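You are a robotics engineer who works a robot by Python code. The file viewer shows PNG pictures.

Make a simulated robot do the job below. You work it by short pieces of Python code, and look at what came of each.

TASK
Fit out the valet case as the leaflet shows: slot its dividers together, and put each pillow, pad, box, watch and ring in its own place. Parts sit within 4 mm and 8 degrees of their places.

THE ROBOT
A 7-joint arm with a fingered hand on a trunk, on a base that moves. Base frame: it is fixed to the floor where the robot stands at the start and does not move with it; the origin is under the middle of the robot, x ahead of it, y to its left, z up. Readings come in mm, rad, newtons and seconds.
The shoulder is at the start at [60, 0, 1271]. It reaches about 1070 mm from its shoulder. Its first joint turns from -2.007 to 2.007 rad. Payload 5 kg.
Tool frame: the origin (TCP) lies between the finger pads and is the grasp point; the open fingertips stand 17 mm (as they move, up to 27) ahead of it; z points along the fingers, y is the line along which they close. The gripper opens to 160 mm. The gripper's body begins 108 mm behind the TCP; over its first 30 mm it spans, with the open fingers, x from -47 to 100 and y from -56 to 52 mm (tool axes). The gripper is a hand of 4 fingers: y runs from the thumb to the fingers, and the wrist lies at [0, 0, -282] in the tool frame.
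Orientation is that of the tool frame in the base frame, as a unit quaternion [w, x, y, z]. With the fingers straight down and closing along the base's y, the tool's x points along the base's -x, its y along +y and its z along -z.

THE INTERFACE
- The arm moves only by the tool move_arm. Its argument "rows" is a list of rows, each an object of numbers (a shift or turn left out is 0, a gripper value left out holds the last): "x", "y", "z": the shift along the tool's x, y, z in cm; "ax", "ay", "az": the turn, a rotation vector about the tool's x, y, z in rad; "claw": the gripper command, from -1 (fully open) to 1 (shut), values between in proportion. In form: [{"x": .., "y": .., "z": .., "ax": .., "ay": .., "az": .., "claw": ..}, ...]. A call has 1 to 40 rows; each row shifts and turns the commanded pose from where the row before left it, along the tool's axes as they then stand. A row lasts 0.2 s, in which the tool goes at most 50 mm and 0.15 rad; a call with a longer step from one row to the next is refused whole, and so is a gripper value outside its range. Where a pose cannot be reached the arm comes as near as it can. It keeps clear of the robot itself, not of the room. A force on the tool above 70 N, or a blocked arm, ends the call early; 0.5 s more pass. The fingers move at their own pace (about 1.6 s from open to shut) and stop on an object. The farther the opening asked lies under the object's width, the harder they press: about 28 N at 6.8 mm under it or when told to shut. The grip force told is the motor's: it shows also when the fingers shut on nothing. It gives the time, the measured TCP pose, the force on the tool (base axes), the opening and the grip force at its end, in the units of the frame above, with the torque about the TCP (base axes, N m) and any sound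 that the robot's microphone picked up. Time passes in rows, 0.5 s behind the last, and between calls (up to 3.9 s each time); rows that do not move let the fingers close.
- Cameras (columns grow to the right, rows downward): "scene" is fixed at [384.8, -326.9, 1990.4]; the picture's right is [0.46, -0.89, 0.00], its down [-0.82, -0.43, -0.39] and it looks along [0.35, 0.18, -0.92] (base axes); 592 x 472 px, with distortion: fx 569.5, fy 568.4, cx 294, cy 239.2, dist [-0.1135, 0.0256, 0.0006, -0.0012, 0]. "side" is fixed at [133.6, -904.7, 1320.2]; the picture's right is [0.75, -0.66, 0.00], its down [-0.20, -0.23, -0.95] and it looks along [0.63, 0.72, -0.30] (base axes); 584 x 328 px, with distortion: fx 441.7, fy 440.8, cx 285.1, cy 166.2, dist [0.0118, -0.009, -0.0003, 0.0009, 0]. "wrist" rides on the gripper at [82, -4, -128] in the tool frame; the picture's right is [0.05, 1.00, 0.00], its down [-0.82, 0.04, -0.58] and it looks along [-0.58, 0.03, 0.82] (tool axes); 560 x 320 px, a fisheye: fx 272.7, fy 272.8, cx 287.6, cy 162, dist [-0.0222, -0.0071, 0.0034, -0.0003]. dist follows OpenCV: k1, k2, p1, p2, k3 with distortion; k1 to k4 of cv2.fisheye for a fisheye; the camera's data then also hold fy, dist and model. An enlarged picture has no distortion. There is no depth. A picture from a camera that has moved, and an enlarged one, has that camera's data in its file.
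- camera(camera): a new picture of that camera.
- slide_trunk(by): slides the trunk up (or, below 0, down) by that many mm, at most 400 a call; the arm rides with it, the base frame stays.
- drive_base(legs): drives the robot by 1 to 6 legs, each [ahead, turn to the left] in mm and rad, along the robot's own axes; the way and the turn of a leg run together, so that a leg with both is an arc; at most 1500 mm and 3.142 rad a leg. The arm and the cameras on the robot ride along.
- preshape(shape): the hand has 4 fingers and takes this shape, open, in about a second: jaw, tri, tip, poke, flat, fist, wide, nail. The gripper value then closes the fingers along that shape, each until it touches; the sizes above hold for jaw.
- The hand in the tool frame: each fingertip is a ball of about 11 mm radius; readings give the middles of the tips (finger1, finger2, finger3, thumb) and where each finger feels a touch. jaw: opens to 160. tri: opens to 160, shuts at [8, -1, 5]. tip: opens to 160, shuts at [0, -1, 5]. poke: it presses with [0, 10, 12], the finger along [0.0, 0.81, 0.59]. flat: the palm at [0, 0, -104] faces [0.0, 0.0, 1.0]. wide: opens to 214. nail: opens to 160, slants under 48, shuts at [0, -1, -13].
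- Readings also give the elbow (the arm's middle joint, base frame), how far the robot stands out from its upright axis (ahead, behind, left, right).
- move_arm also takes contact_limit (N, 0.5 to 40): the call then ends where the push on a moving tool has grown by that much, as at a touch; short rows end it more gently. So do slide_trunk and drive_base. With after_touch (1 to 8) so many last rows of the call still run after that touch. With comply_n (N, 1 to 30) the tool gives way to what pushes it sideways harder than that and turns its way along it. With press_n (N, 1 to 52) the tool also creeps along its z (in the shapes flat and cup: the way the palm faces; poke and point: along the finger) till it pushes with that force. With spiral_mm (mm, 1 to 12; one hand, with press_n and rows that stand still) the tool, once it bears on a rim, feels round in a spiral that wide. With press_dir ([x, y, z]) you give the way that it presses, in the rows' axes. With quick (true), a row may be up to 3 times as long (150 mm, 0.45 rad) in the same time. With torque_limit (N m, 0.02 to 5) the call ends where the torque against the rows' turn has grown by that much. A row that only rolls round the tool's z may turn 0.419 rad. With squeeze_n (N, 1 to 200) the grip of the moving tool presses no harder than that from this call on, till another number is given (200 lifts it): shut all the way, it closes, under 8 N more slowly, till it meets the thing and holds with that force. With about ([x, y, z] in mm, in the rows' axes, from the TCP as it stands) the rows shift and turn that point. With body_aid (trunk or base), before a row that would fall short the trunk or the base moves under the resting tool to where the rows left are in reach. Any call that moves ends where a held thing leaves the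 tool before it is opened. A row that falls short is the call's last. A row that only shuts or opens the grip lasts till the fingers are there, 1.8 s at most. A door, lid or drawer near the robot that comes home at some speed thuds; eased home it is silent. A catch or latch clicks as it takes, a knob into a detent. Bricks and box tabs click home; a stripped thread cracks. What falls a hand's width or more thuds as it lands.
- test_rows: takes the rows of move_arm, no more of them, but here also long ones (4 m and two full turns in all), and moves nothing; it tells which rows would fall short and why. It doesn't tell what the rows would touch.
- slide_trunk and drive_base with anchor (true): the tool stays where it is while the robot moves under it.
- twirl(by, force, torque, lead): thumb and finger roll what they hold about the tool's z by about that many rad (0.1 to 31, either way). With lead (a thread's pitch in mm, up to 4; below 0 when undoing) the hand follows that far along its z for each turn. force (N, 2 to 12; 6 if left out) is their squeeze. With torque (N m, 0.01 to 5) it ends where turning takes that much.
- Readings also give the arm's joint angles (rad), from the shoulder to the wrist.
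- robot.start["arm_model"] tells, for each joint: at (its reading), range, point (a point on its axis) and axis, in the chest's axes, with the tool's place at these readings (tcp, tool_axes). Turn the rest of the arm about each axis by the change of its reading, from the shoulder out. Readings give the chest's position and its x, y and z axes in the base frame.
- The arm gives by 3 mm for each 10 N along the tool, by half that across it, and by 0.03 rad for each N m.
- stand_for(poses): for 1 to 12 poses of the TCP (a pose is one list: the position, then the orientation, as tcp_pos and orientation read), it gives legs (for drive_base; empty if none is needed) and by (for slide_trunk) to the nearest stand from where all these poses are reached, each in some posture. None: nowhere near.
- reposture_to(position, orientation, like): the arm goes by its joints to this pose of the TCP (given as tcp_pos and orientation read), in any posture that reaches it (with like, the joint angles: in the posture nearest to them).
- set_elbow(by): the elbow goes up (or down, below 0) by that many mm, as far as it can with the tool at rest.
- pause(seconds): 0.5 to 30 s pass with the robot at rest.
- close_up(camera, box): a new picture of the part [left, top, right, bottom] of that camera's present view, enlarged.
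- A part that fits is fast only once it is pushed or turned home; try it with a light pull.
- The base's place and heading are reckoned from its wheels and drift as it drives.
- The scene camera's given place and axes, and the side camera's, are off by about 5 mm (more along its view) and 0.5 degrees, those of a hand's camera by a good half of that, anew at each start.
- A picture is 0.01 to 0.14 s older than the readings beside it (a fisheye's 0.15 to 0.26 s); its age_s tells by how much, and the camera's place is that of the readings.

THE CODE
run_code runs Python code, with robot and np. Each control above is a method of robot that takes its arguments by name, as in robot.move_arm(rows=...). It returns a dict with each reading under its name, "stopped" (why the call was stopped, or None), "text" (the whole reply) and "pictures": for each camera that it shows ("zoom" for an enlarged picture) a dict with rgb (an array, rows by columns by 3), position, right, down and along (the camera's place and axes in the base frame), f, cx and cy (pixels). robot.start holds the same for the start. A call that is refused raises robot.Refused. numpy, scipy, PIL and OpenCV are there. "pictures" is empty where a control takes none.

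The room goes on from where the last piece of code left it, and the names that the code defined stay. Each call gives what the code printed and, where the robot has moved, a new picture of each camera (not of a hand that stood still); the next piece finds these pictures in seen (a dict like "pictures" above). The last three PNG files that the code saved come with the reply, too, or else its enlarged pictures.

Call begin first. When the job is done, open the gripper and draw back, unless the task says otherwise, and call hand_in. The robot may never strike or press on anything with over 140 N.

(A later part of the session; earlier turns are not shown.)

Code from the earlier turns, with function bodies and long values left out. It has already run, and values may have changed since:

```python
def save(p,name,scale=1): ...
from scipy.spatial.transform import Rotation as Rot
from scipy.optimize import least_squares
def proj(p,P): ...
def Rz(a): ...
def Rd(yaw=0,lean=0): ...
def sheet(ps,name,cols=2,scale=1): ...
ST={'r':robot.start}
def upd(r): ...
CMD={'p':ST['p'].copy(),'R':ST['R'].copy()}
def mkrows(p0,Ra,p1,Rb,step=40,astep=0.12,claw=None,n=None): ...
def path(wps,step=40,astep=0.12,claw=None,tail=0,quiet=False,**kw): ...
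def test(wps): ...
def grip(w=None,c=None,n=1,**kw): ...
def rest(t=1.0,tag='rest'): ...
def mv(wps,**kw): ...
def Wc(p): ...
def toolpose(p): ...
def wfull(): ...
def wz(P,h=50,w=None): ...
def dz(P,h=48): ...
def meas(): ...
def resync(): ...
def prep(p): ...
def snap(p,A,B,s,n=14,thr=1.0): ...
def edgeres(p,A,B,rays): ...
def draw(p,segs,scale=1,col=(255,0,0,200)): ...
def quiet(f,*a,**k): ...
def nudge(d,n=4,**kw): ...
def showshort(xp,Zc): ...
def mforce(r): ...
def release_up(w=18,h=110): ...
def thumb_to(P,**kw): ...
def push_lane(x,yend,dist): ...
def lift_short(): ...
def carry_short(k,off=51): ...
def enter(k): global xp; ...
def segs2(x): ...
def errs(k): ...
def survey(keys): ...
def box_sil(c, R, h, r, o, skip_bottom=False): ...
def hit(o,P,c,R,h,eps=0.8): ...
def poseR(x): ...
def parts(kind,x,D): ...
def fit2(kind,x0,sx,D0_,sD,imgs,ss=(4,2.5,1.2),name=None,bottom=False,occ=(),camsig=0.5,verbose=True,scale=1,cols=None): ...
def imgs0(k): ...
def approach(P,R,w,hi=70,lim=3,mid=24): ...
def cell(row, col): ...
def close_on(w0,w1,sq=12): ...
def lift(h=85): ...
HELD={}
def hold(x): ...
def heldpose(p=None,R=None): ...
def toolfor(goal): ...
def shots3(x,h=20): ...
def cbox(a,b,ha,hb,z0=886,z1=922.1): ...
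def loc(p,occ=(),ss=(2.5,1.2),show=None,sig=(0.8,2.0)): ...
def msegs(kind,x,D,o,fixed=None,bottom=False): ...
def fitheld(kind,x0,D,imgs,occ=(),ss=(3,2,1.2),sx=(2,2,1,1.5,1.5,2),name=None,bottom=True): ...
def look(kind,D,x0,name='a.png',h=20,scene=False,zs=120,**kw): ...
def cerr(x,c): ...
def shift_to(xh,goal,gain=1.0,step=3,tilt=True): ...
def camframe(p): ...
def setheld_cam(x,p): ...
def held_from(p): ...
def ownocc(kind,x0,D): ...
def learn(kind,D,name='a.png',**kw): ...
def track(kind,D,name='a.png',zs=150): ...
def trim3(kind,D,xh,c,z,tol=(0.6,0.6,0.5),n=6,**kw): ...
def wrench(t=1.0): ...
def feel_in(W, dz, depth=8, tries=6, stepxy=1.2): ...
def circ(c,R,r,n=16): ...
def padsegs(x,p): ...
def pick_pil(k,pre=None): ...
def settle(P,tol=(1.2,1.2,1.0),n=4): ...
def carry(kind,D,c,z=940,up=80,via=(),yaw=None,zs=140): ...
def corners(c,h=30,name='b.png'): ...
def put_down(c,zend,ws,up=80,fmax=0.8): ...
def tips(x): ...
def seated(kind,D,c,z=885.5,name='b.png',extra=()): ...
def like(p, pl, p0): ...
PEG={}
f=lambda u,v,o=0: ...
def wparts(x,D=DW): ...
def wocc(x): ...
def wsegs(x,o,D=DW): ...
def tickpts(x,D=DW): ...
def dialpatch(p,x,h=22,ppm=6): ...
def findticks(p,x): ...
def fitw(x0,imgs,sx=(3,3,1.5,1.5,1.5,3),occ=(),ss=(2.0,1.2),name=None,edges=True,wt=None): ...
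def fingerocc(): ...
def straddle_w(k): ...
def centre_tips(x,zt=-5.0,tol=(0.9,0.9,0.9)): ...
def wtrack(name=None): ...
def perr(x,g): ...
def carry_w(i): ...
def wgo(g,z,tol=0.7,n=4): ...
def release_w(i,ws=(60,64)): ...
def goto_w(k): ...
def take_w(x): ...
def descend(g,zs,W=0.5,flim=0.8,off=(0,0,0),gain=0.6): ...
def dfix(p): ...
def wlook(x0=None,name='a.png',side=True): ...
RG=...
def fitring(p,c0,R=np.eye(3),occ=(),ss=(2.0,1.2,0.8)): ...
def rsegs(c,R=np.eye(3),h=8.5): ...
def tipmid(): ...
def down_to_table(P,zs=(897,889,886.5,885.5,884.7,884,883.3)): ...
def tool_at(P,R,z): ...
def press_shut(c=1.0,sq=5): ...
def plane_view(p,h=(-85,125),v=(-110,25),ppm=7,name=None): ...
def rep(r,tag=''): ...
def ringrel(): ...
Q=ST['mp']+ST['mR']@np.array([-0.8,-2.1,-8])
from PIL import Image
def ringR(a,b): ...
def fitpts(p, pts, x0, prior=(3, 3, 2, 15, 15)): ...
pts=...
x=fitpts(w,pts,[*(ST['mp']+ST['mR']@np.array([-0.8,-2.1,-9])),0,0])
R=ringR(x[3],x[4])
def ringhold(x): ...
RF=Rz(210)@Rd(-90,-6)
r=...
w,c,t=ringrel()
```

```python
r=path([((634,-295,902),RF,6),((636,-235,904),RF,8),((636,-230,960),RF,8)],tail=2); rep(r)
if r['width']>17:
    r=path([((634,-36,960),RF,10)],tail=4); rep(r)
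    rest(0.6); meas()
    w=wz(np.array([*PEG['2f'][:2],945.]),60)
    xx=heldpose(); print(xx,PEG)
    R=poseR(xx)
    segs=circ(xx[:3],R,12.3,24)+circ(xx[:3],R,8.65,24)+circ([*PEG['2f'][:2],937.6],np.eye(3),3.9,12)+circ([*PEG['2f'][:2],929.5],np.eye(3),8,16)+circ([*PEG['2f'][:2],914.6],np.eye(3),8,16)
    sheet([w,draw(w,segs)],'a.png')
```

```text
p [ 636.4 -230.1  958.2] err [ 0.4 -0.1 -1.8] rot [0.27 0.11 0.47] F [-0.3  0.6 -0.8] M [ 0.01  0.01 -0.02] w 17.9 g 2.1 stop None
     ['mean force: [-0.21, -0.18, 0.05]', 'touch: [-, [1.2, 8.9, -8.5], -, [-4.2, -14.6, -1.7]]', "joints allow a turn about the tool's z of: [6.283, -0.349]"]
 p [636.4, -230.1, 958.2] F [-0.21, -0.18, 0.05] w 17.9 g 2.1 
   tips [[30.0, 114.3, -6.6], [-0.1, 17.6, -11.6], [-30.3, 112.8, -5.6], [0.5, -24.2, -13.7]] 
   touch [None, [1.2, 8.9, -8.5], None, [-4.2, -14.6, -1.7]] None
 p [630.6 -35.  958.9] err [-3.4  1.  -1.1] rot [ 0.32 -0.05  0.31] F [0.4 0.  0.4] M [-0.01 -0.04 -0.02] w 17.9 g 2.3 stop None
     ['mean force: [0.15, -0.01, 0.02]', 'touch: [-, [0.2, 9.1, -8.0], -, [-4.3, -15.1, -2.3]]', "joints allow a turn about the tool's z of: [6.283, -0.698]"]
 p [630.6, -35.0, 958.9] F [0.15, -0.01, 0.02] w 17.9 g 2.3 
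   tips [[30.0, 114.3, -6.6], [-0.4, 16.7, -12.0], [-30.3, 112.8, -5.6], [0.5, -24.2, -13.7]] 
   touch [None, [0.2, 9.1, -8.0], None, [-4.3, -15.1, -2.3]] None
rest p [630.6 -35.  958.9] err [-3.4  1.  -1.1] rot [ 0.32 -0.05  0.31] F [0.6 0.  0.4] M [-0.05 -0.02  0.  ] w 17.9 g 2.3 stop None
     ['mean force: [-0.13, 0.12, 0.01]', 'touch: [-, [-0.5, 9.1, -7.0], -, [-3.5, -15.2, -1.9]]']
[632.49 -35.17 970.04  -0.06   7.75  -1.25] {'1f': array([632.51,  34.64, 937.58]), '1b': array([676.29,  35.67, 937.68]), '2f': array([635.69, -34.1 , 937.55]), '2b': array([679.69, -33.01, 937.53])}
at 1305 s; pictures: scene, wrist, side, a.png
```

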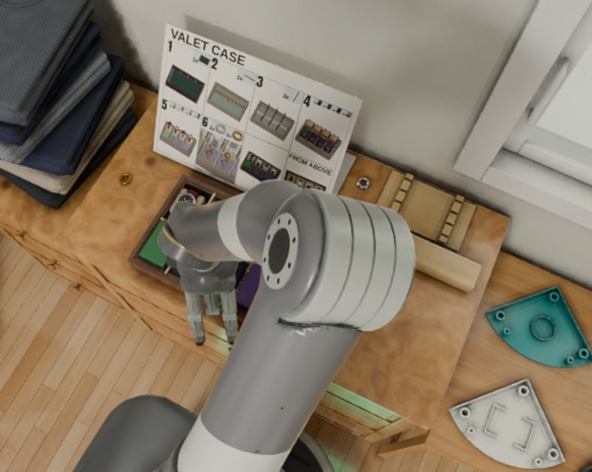

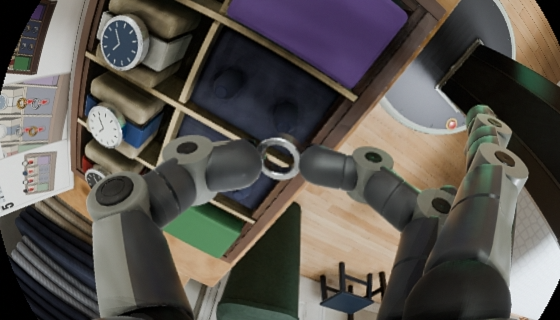

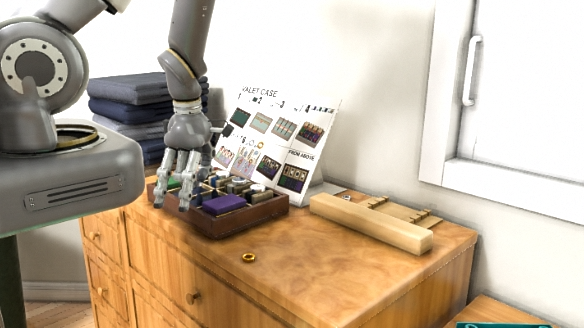

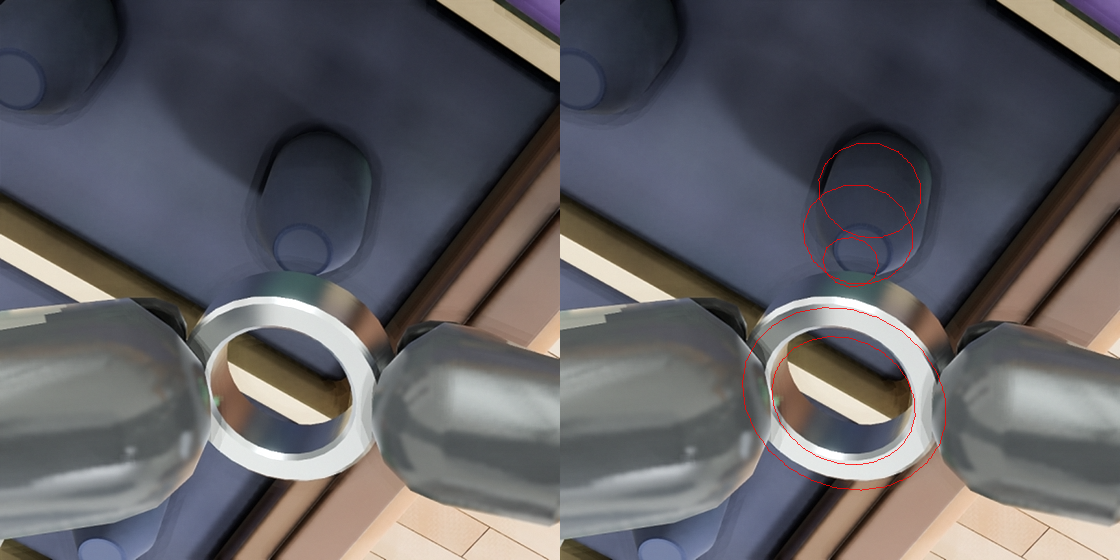

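```python
def ringview(k,h=55,name='a.png'):
    P=PEG[k]; w=wz(np.array([*P[:2],940.]),h); xx=heldpose(); R=poseR(xx)
    segs=circ(xx[:3],R,12.3,24)+circ(xx[:3],R,8.65,24)+circ([*P[:2],937.6],np.eye(3),3.9,12)+circ([*P[:2],914.6],np.eye(3),8,16)
    sheet([w,draw(w,segs)],name); print('held',xx.round(1)); return w
resync()
descend(PEG['2f'],[962,956,952,949],W=0.1,off=(0,0,-4),gain=0.8)
rep(ST['r']); w=ringview('2f')
```

```text
resync [630.97 -35.91 958.73] e [-3.03  0.09 -1.27] [0.17 0.02 0.3 ]
z 961.0 e [ 0.4 -0.1] F [ 0.3  0.2 -0.2]
z 956.2 e [0.6 0.4] F [0.1 0.  0. ]
z 953.1 e [0.6 0.3] F [-0.  -0.4 -0.1]
z 948.7 e [-1.7 -0.9] F [-0.2 -0.1 -0.2]
 p [633.7, -35.4, 936.8] F [-0.15, -0.08, -0.34] w 17.9 g 2.0 
   tips [[30.0, 114.3, -6.6], [-0.4, 16.7, -12.0], [-30.3, 112.8, -5.6], [0.5, -24.2, -13.7]] 
   touch [None, [-0.2, 8.9, -8.0], None, [-3.5, -15.0, -1.5]] None
held [634.6 -35.1 948.7   0.    7.8  -1.2]
at 1312 s; pictures: scene, wrist, side, a.png
```

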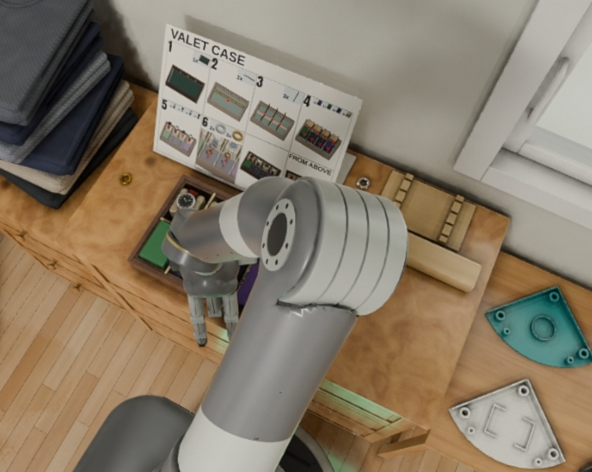

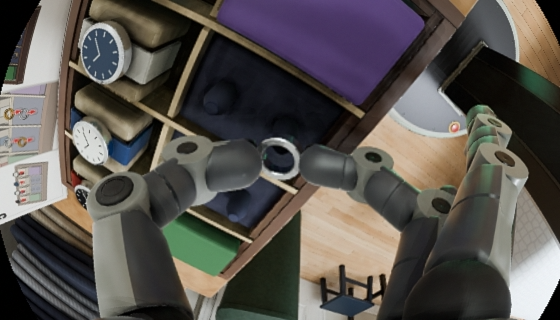

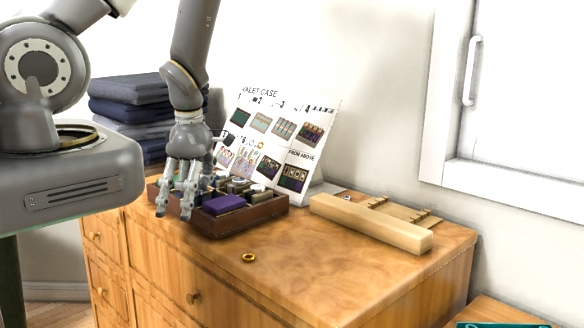

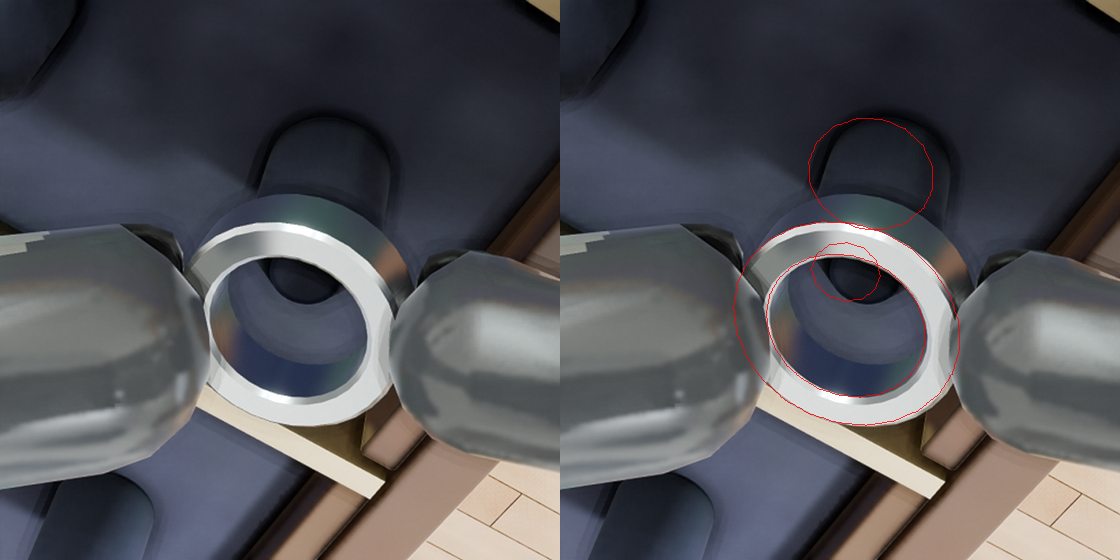

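```python
g=np.array([633.9,-35.1])
descend(g,[946,943,940.5],W=0.1,off=(0,0,-4),gain=0.6,flim=0.7)
rep(ST['r']); w=ringview('2f')
```

```text
z 946.8 e [0.6 0.6] F [0.1 0.2 0.2]
z 942.0 e [1.7 0.9] F [ 0.   0.  -0.2]
z 942.1 e [-0.8  0.1] F [ 0.8 -0.1  0.4]
 p [632.1, -34.8, 931.2] F [0.76, -0.11, 0.35] w 17.9 g 2.5 
   tips [[30.0, 114.3, -6.6], [-0.4, 16.7, -12.0], [-30.3, 112.8, -5.6], [0.5, -24.2, -13.7]] 
   touch [None, [0.1, 9.6, -9.4], None, [-3.2, -15.0, -3.0]] None
held [633.6 -35.  942.1   0.    7.7  -1.2]
at 1316 s; pictures: scene, wrist, side, a.png
```

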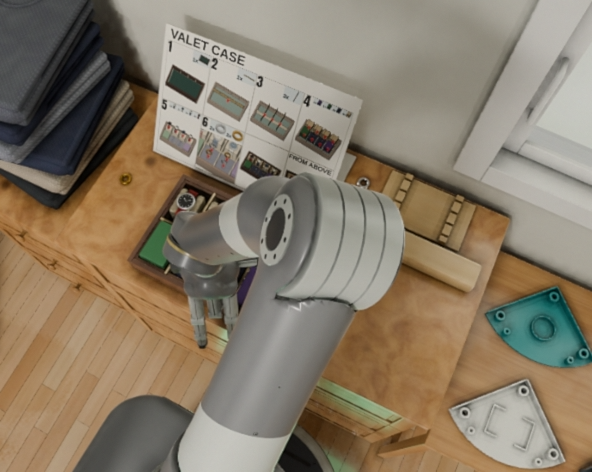

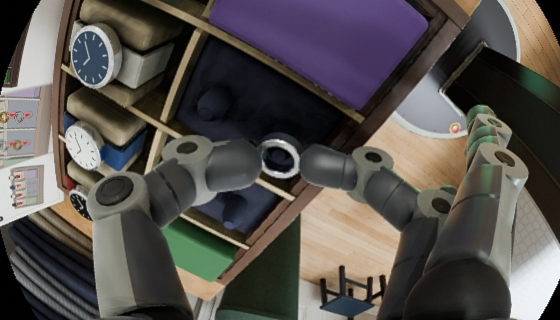

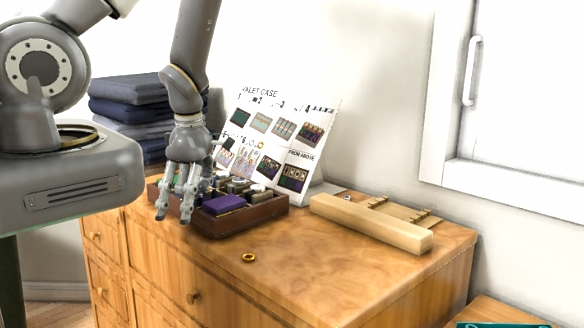

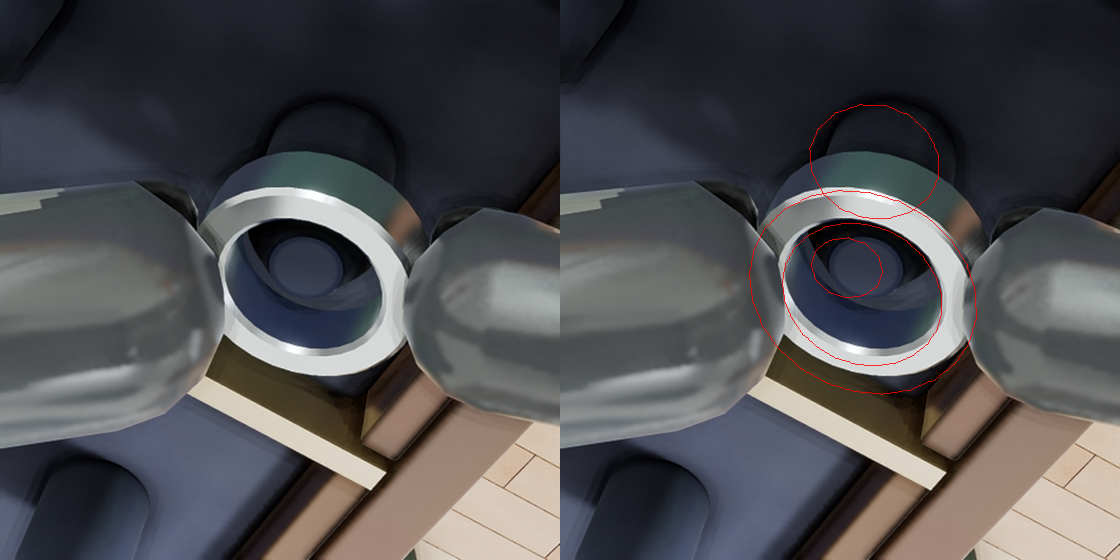

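```python
g=np.array([635.2,-34.9])
descend(g,[941,939,937,935],W=0.1,off=(0,0,-4),gain=0.6,flim=0.9)
rep(ST['r']); w=ringview('2f')
```

```text
z 939.5 e [0.2 0.2] F [-0.1  0.2 -0. ]
z 939.0 e [-0.7 -1.3] F [0.1 0.1 0. ]
z 937.3 e [ 0.7 -0. ] F [-0.1 -0.2  0.1]
z 935.7 e [1.  0.3] F [-0.2 -0.6  0.2]
 p [635.1, -34.9, 924.7] F [-0.16, -0.56, 0.13] w 17.9 g 3.0 
   tips [[30.0, 114.3, -6.6], [-0.3, 17.2, -12.3], [-30.3, 112.8, -5.6], [0.5, -24.2, -13.7]] 
   touch [None, [0.4, 9.2, -7.2], None, [-3.3, -15.1, -2.1]] None
held [636.8 -34.6 935.7   0.    7.8  -1.2]
at 1321 s; pictures: scene, wrist, side, a.png
```

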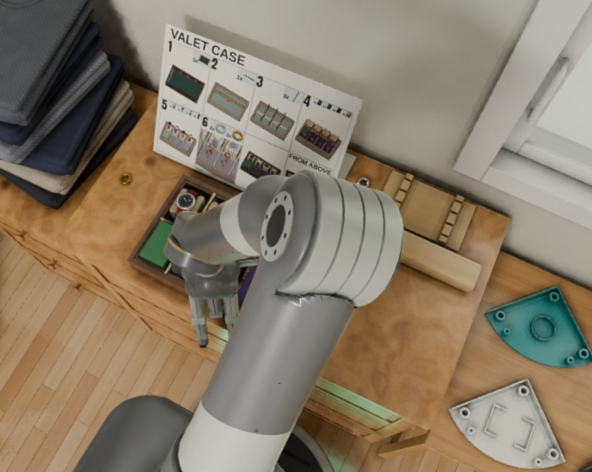

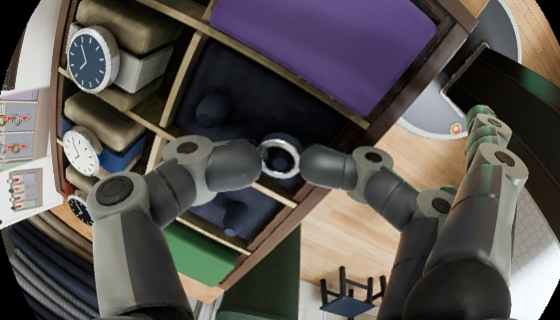

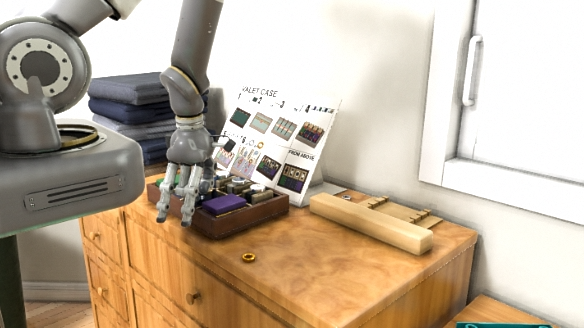

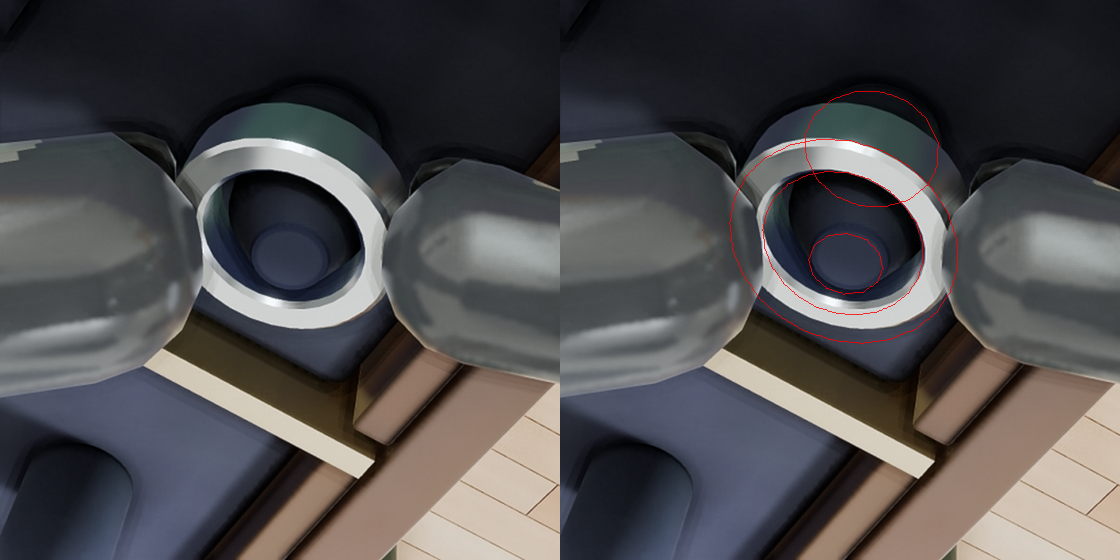

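```python
g=np.array([635.5,-35.0])
descend(g,[934,932.5],W=0.1,off=(0,0,-4),gain=0.6,flim=0.9)
rep(ST['r'])
r=grip(w=29,n=5); rep(r)
w=ringview('2f')
```

```text
z 933.0 e [ 0.1 -0.2] F [ 0.2 -0.4 -0.2]
z 933.0 e [ 0.1 -0.2] F [ 0.2 -0.2  0.1]
 p [634.3, -35.8, 922.3] F [0.25, -0.22, 0.02] w 17.9 g 2.5 
   tips [[30.0, 114.3, -6.6], [-0.3, 17.2, -12.3], [-30.3, 112.8, -5.6], [0.5, -24.2, -13.7]] 
   touch [None, [0.5, 9.0, -6.8], None, [-2.7, -15.0, -2.0]] None
grip p [634.  -34.5 922.6] err [2.11 1.49 1.36] rot [ 0.15 -0.07  0.01] F [-0.1  0.6 -0.4] M [ 0.    0.01 -0.06] w 29.1 g 0.0 stop None
     ['mean force: [0.15, -0.01, 0.06]', "joints allow a turn about the tool's z of: [6.283, -0.873]"]
 p [634.0, -34.5, 922.6] F [0.15, -0.01, 0.06] w 29.1 g 0.0 
   tips [[29.6, 124.3, -14.8], [0.2, 24.7, -11.8], [-29.8, 124.7, -14.3], [-0.1, -27.5, -13.5]] 
   touch None None
held [636.2 -35.2 933.    0.    7.8  -1.3]
at 1326 s; pictures: scene, wrist, side, a.png
```

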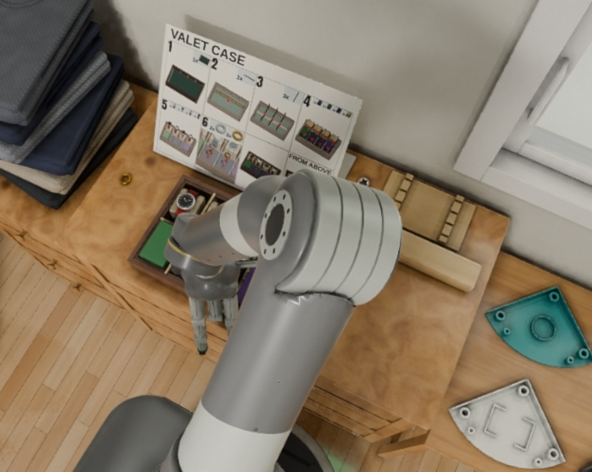

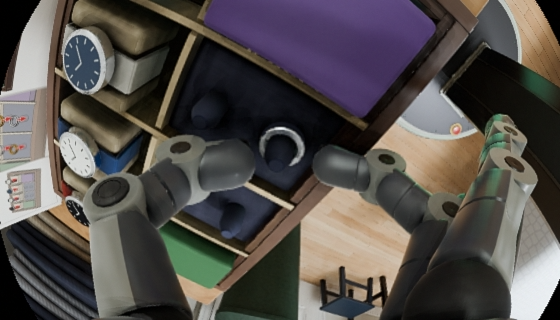

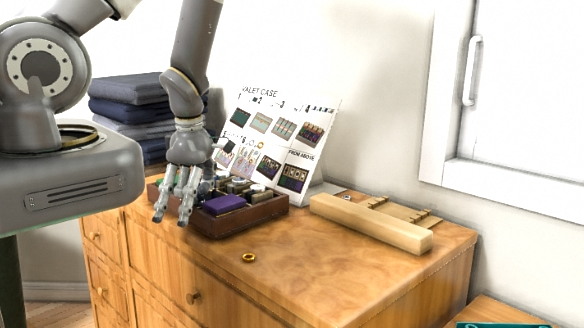

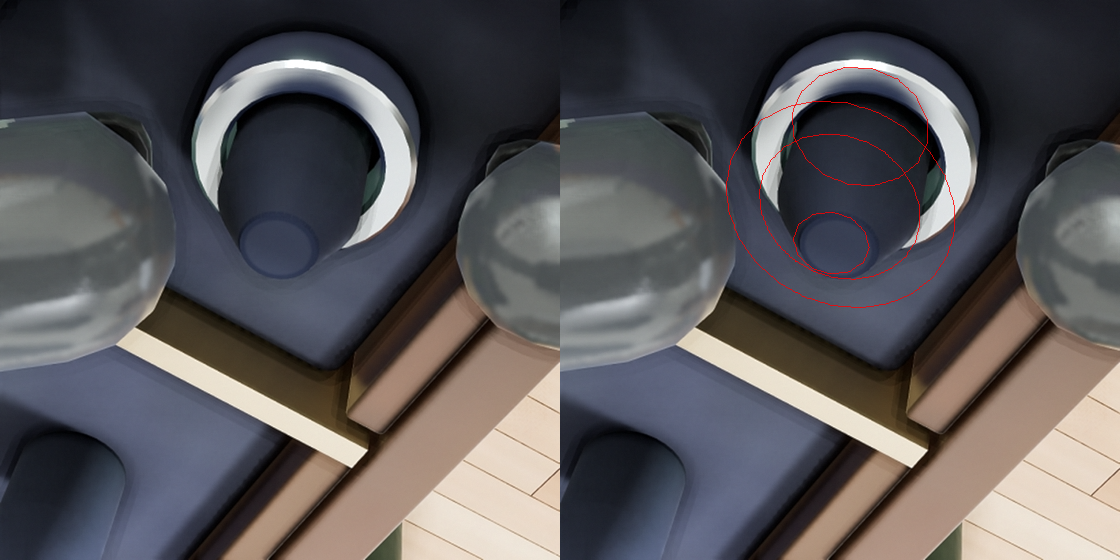

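```python
resync()
r=path([(CMD['p']+[0,0,45],None,10)],tail=2)
RA=Rz(150)@Rd(-90,0)
print(RG)
P=np.array(RG['rg1'])
print(test([((625,-250,975),RF),(tool_at(P,RA,940),RA),(tool_at(P,RA,869),RA),((632,35,960),RA),((632,35,922),RA)]))
r=mv([((625,-250,975),RF,30),(tool_at(P,RA,935),RA,20)])
print(r['joint angles'])
r=grip(w=36,n=2); rep(r)
meas(); w=wz(P,60); c=fitring(w,P)
sheet([w,draw(w,rsegs(c,h=7.6))],'a.png')
```

```text
resync [633.34 -34.87 922.02] e [1.44 1.11 0.78] [0.03 0.03 0.02]
 p [633.3 -33.7 966.3] err [-0.04  1.17 -0.72] rot [ 0.12 -0.1  -0.01] F [0.  0.7 0.2] M [-0.01  0.01  0.02] w 29.1 g 0.0 stop None
     ['mean force: [0.26, 0.33, 0.56]', "joints allow a turn about the tool's z of: [6.283, -0.698]"]
{'rs1': array([ 614.3, -308.4,  881. ]), 'rg1': array([ 606.4, -264.8,  881. ]), 'rs2': array([ 996.5, -182. ,  881. ]), 'rg2': array([755.5, 287.3, 881. ])}
every row is in reach
fingertips at the last pose, as now bent (base frame): [[510.0, 71.0, 936.0], [611.0, 47.0, 933.0], [540.0, 123.0, 936.0], [656.0, 21.0, 935.0]]
at p [ 604.7 -263.6  920.2] err [-0.49  0.5  -1.9 ] rot [ 0.2   0.11 -0.41] F [0.5 0.5 0.5] M [-0.01  0.01 -0.01] w 29.1 g 0.0 stop None
     ['mean force: [0.09, -0.21, -0.12]']
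[0.593, 0.595, 0.552, 2.492, -1.274, 0.37, -1.681]
grip p [ 604.7 -263.6  920.1] err [-0.49  0.5  -2.  ] rot [ 0.26  0.02 -0.41] F [-0.1  0.2  1.4] M [ 0.04 -0.01 -0.01] w 33.9 g 0.1 stop None
     ['mean force: [-0.08, 0.02, -0.37]', "joints allow a turn about the tool's z of: [6.283, -1.396]"]
 p [604.7, -263.6, 920.1] F [-0.08, 0.02, -0.37] w 33.9 g 0.1 
   tips [[30.0, 124.0, -14.6], [0.0, 28.6, -12.0], [-29.8, 124.7, -14.3], [0.1, -29.9, -14.0]] 
   touch None None
ring [ 605.3  -266.05  881.  ] n 56 inl 0.95
at 1333 s; pictures: scene, wrist, side, a.png
```

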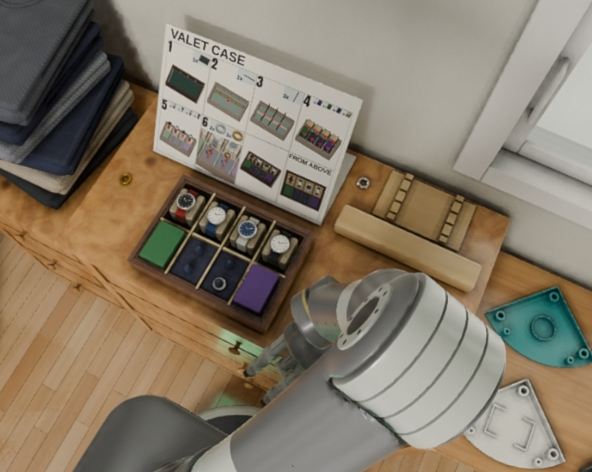

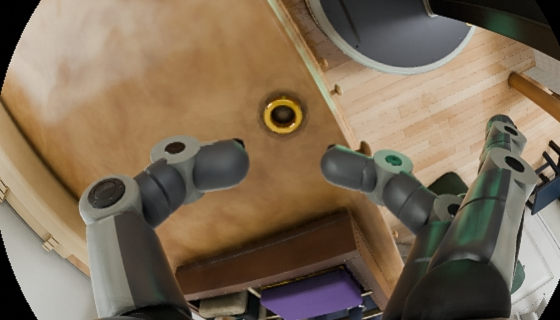

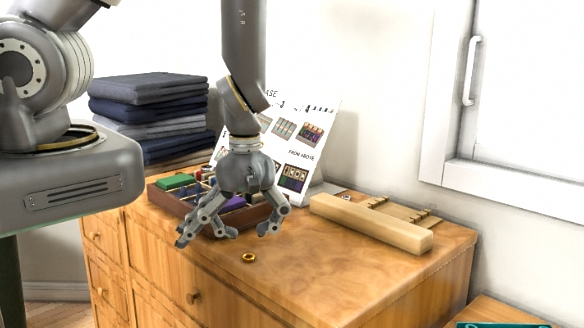

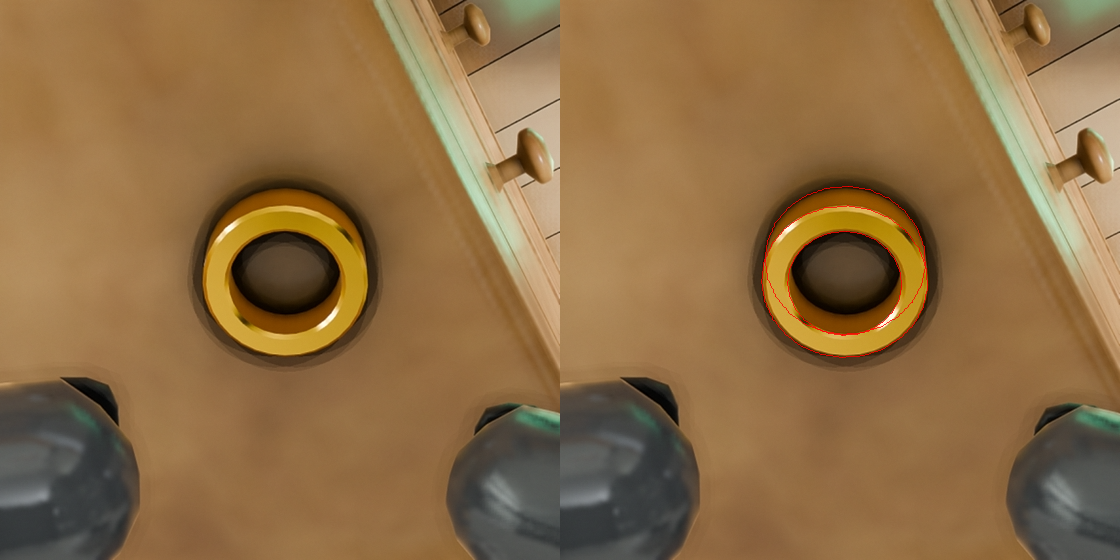

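```python
P=np.array([605.5,-265.3,880.2])
def goto_stage(Pt,zs,gain=0.8):
    for z in zs:
        meas(); e=np.array([Pt[0],Pt[1],z])-ST['mp']; d=e*np.array([gain,gain,1])
        rows=mkrows(CMD['p'],CMD['R'],CMD['p']+d,CMD['R'],n=max(2,int(np.ceil(np.linalg.norm(d)/4))))+[{'x':0}]*4
        r=upd(robot.move_arm(rows=rows)); CMD['p']=CMD['p']+d; meas()
        print('at',ST['mp'],'e',(ST['mp'][:2]-Pt[:2]).round(1),'F',mforce(r).round(1),r.get('touch'))
        if np.linalg.norm(mforce(r))>2 or r['stopped']: return False
    return True
def ringtool(P):
    # ring centre in tool axes from the wrist camera alone
    wr=wfull(); tp,tR=ST['tp'],ST['tR']
    u,v=proj(wr,P)[0]; h=50; u=min(max(u,h),560-h); v=min(max(v,h),320-h)
    raw=robot.close_up(camera='wrist',box=[float(u-h),float(v-h),float(u+h),float(v+h)])['pictures']['zoom']; w=Wc(raw)
    c=quiet(fitring,w,P); c=fitring(w,c)
    return w,c
T=tool_at(P,RA,0)
goto_stage(T,[895,882,875])
w,c=ringtool(P); meas()
print('ring in tool',ST['mR'].T@(c-ST['mp']))
sheet([w,draw(w,rsegs(c,h=7.6))],'a.png')
```

```text
at [ 604.69 -264.76  895.66] e [ 0.4 -0.2] F [ 0.1 -0.   0.1] None
at [ 605.94 -263.96  882.68] e [1.6 0.6] F [ 0.1 -0.2  0.1] None
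at [ 603.53 -265.83  875.92] e [-0.8 -1.2] F [ 0.2 -0.1 -0.3] None
ring [ 607.45 -264.94  880.2 ] n 56 inl 0.89
ring in tool [-2.77 -2.92 -4.27]
at 1339 s; pictures: scene, wrist, side, a.png
```

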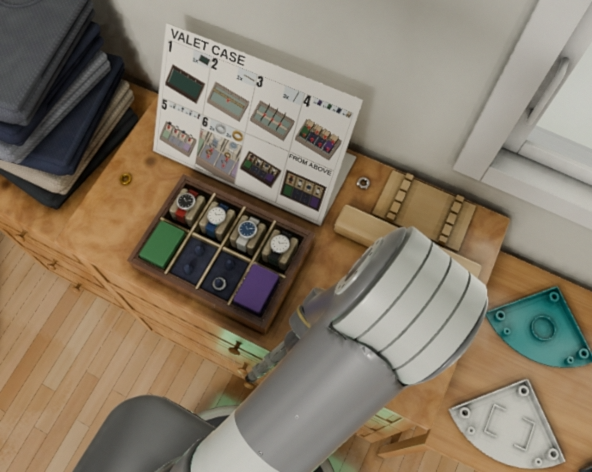

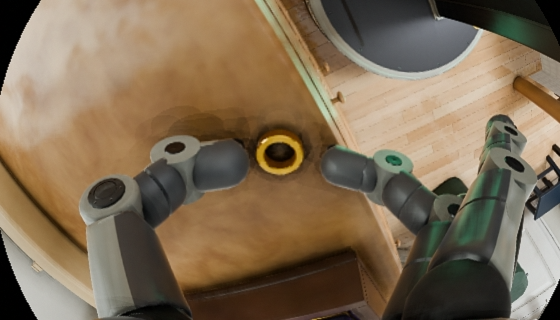

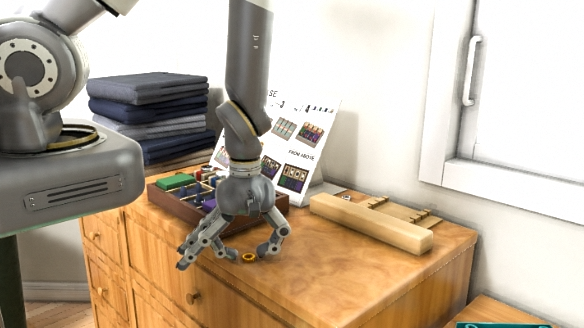

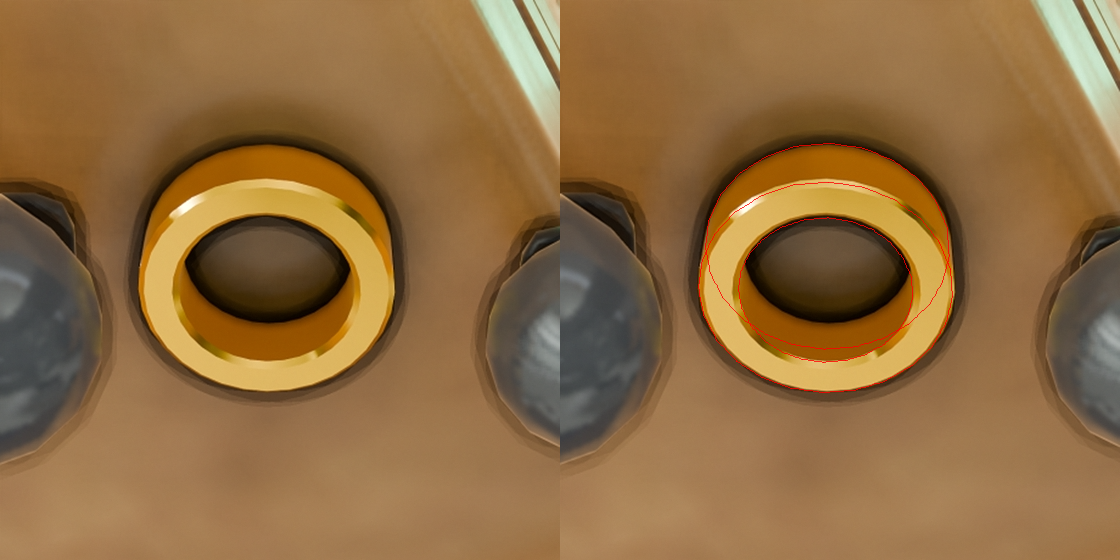

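```python
def toolpic(Q,h=50):
    # wrist zoom with camera pose expressed in the TOOL frame
    raw0=robot.camera(camera='wrist')['pictures']['wrist']
    def totool(raw):
        tp,tR=toolpose(raw); w=Wc(raw); q=dict(w); q.pop('_g',None)
        q['position']=tR.T@(np.array(w['position'])-tp)
        for k in('right','down','along'): q[k]=tR.T@np.array(w[k])
        return q
    u,v=proj(totool(raw0),Q)[0]; u=min(max(u,h),560-h); v=min(max(v,h),320-h)
    return totool(robot.close_up(camera='wrist',box=[float(u-h),float(v-h),float(u+h),float(v+h)])['pictures']['zoom'])
FL=np.diag([1.,-1,-1])
def ringfit5(p,c0,R0_=FL,prior=(3,3,2,3,3),ss=(2.5,1.5,0.9,0.6),mask=None):
    prep(p); x=np.zeros(5); ed=[]; c0=np.array(c0,float)
    def pose(x): return c0+x[:3],R0_@ringR(x[3],x[4])
    def rs(x):
        c,R=pose(x); return np.concatenate([edgeres(p,c+R@A,c+R@B,ra)/0.25 for A,B,ra in ed]+[x/np.array(prior)])
    for s in ss:
        ed.clear(); c,R=pose(x); v=R.T@(c-p['position']); v[2]=0; v/=np.linalg.norm(v)
        for r,d,sg,lim in((12.45,0.55,1,0.1),(8.65,0.5,-1,0.1),(12.55,7.2,-1,0.45),(8.65,7.3,1,0.55)):
            for A,B in circ([0,0,-d],np.eye(3),r/np.cos(np.pi/24)*0.997,24):
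                m=(A+B)/2
                if sg*(m@v)/r<lim: continue
                if mask is not None and mask(c+R@m): continue
                ra=snap(p,c+R@A,c+R@B,s,n=2,thr=2)
                if len(ra): ed.append((A,B,ra))
        x=least_squares(rs,x,loss='cauchy',f_scale=1.2).x
    r=rs(x)[:-5]; c,R=pose(x); print('ring(tool)',c.round(1),'axis',R[:,2].round(2),'n',len(r),'inl',round(float((abs(r)<1.3).mean()),2)); return c,R
def rdraw(p,c,R): return draw(p,circ(c-R[:,2]*.5,R,12.45,24)+circ(c-R[:,2]*.5,R,8.65,24)+circ(c-R[:,2]*7.3,R,8.65,24)+circ(c-R[:,2]*7.2,R,12.55,24))
tpz=toolpic([0,-2,-4]); c,R=ringfit5(tpz,[-1.5,-2.5,-4.5],prior=(3,3,3,0.5,0.5))
sheet([tpz,rdraw(tpz,c,R)],'a.png')
```

```text
ring(tool) [-1.  -2.6 -5.7] axis [-0. -0. -1.] n 80 inl 0.94
at 1339 s; pictures: a.png
```

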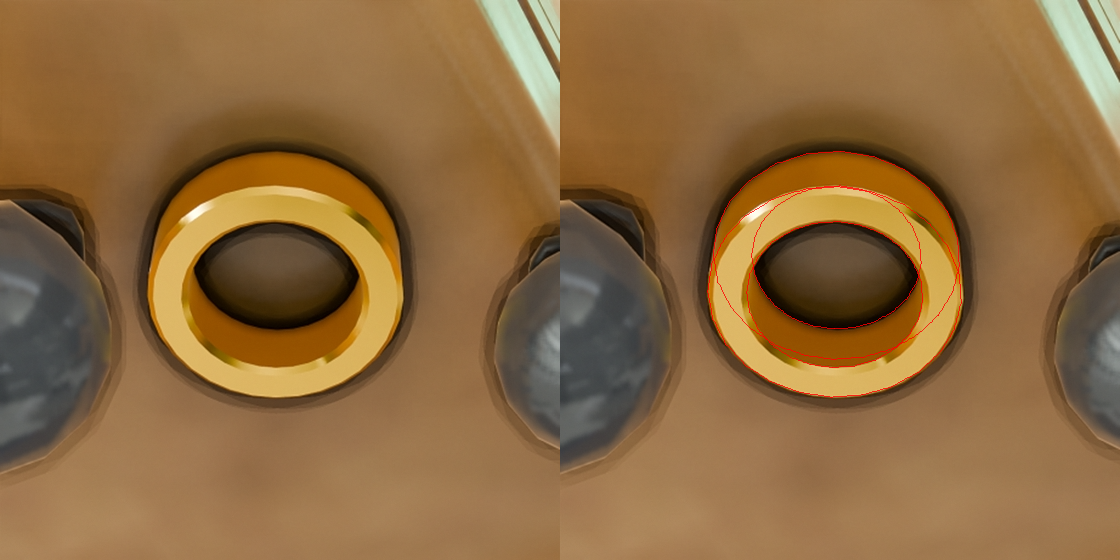

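```python
d=ST['mR']@np.array([-0.6,-1.8,2.5])
nudge(d,n=3); rest(0.6)
tpz=toolpic([0,-2,-6]); c,R=ringfit5(tpz,[-0.5,-1,-8],prior=(3,3,3,0.5,0.5))
r=upd(robot.move_arm(rows=[{'x':0}]*6,press_n=2)); rep(r,'press')
tpz=toolpic([0,-2,-9]); c,R=ringfit5(tpz,[c[0],c[1],-11],prior=(3,3,3,0.5,0.5))
sheet([tpz,rdraw(tpz,c,R)],'a.png')
```

```text
nudge p [ 603.5 -265.9  873.8] err [-1.69 -0.53  0.1 ] rot [ 0.1   0.06 -0.41] F [0.6 0.3 1.1] M [-0.02  0.    0.01] w 33.9 g 0.0 stop None
     ["joints allow a turn about the tool's z of: [5.236, -3.142]"]
rest p [ 603.7 -265.9  873.6] err [-1.49 -0.53 -0.1 ] rot [ 0.1   0.06 -0.25] F [ 0.   0.9 -0.5] M [-0.01  0.    0.02] w 33.9 g 0.1 stop None
     ['mean force: [-0.1, -0.41, -0.02]']
ring(tool) [-0.3 -1.5 -8.1] axis [ 0.  0. -1.] n 80 inl 0.91
press p [605.5, -264.7, 869.9] F [0.09, 0.01, -0.19] w 33.9 g 0.1 
   tips [[30.0, 124.0, -14.6], [0.1, 28.5, -12.4], [-29.8, 124.7, -14.3], [0.1, -29.9, -14.0]] 
   touch None None
ring(tool) [ -0.1  -1.5 -10.7] axis [ 0.  0. -1.] n 80 inl 0.91
at 1341 s; pictures: scene, wrist, side, a.png
```

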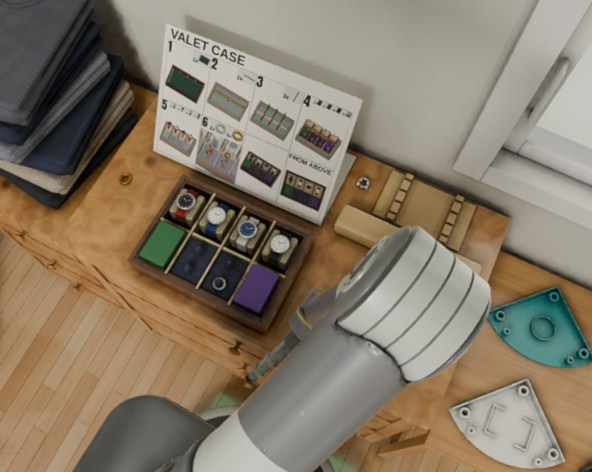

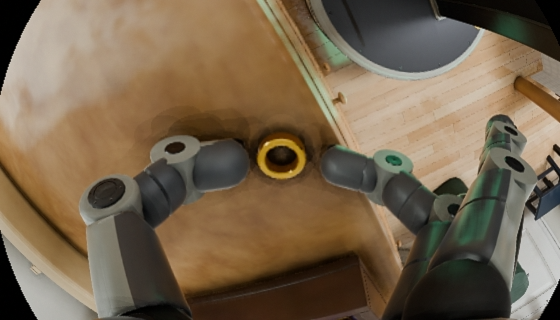

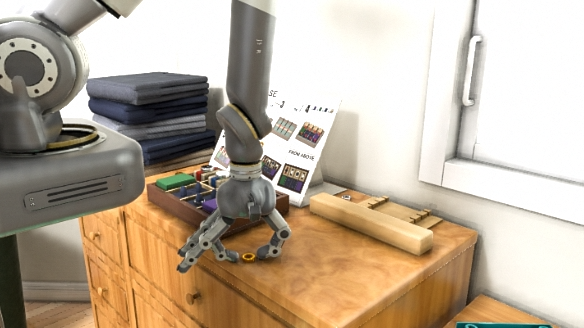

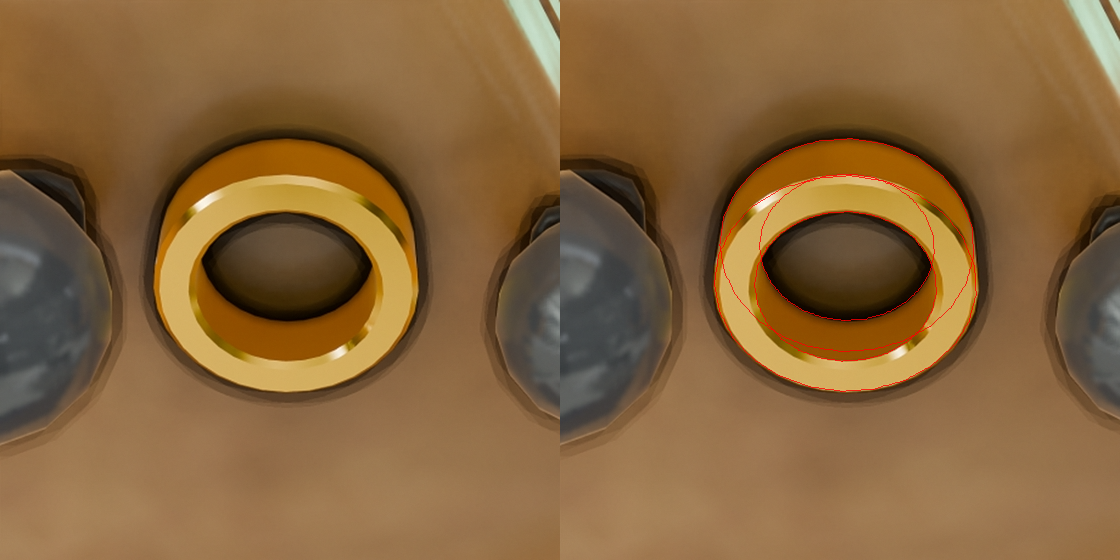

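```python
r=upd(robot.move_arm(rows=[{'x':0}]*8,press_n=2)); rep(r,'press'); print(r['wrist_force'])
r=upd(robot.move_arm(rows=[{'claw':1.0}]+[{'x':0}]*6,press_n=2,squeeze_n=2.5)); rep(r,'shut'); print(r['wrist_force'])
resync()
tpz=toolpic([0,-2,-9]); c,R=ringfit5(tpz,[0,-2,-11.5],prior=(3,3,3,10,10),mask=lambda q: abs(q[1]+2)>10)
sheet([tpz,rdraw(tpz,c,R)],'a.png')
```

```text
press p [604.1, -264.9, 868.8] F [-0.28, 0.06, 1.81] w 35.8 g 0.1 
   tips [[30.0, 124.0, -14.6], [0.2, 27.4, -11.2], [-29.8, 124.7, -14.3], [0.4, -30.5, -14.2]] 
   touch [None, [1.8, 22.4, -0.2], None, [-0.4, -30.8, -1.6]] None
[-1.2, 0.1, 3.7]
shut p [604.2, -264.8, 868.7] F [0.13, 0.07, 1.2] w 20.2 g 2.5 
   tips [[29.8, 115.4, -6.3], [-0.1, 18.7, -12.3], [-29.6, 116.5, -7.7], [-0.3, -25.0, -14.3]] 
   touch [None, [-0.1, 10.2, -9.2], None, [-1.6, -15.3, -9.7]] None
[0.4, 0.0, 0.7]
resync [ 604.3 -264.8  868.4] e [-0.89  0.57 -5.29] [ 0.08  0.06 -0.26]
ring(tool) [  0.2  -2.2 -13.3] axis [-0.  0. -1.] n 68 inl 0.91
at 1345 s; pictures: scene, wrist, side, a.png
```

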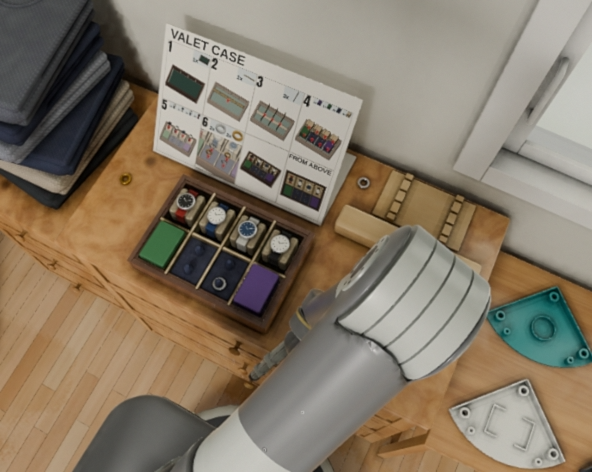

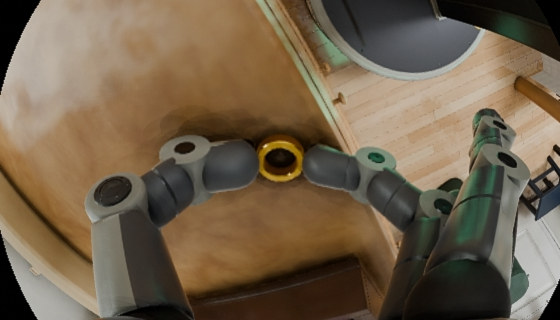

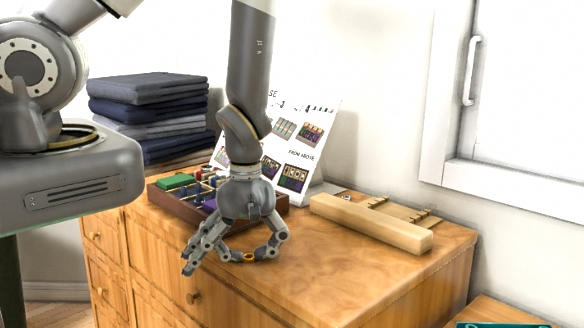

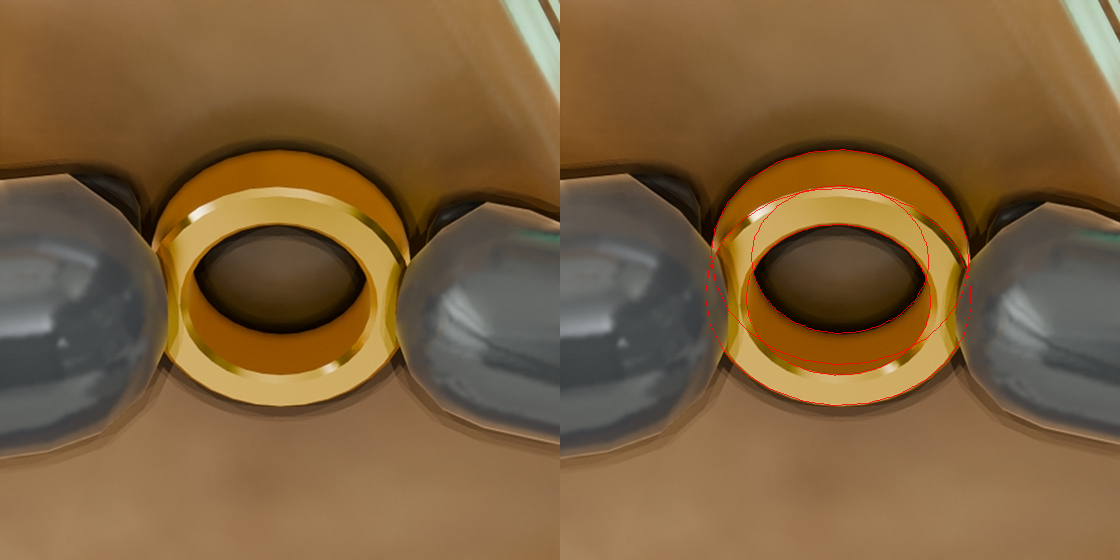

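```python
r=path([(CMD['p']+[0,0,10],None,3)],tail=4); rep(r)
rest(2.0); rep(ST['r'])
tpz=toolpic([0,-2,-9]); c,R=ringfit5(tpz,[0.2,-2.2,-12.5],prior=(3,3,3,10,10),mask=lambda q: abs(q[1]+2)>10)
sheet([tpz,rdraw(tpz,c,R)],'a.png')
```

```text
p [ 604.9 -264.7  875.9] err [ 0.6  0.1 -2.5] rot [ 0.02 -0.    0.01] F [-0.2  0.2  1. ] M [0.   0.   0.01] w 18.0 g 2.8 stop None
     ['mean force: [0.3, 0.18, 0.15]', 'touch: [-, [-1.0, 9.9, -7.5], -, [-3.0, -14.9, -2.2]]', "joints allow a turn about the tool's z of: [4.363, -1.571]"]
 p [604.9, -264.7, 875.9] F [0.3, 0.18, 0.15] w 18.0 g 2.8 
   tips [[29.8, 111.0, -5.7], [0.3, 18.4, -12.3], [-30.2, 113.5, -6.3], [0.3, -24.0, -13.9]] 
   touch [None, [-1.0, 9.9, -7.5], None, [-3.0, -14.9, -2.2]] None
rest p [ 604.8 -264.7  875.9] err [ 0.5  0.1 -2.5] rot [ 0.02 -0.    0.01] F [-0.6  0.2 -0.2] M [ 0.01 -0.01  0.01] w 18.0 g 2.5 stop None
     ['mean force: [0.05, -0.13, -0.21]', 'touch: [-, [-0.4, 8.9, -7.9], -, [-4.1, -14.3, -2.5]]']
 p [604.8, -264.7, 875.9] F [0.05, -0.13, -0.21] w 18.0 g 2.5 
   tips [[29.8, 111.0, -5.7], [0.3, 18.4, -12.3], [-30.2, 113.5, -6.3], [0.3, -24.0, -13.9]] 
   touch [None, [-0.4, 8.9, -7.9], None, [-4.1, -14.3, -2.5]] None
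ring(tool) [ -0.2  -3.3 -11.2] axis [ 0.03 -0.23 -0.97] n 61 inl 0.95
at 1349 s; pictures: scene, wrist, side, a.png
```

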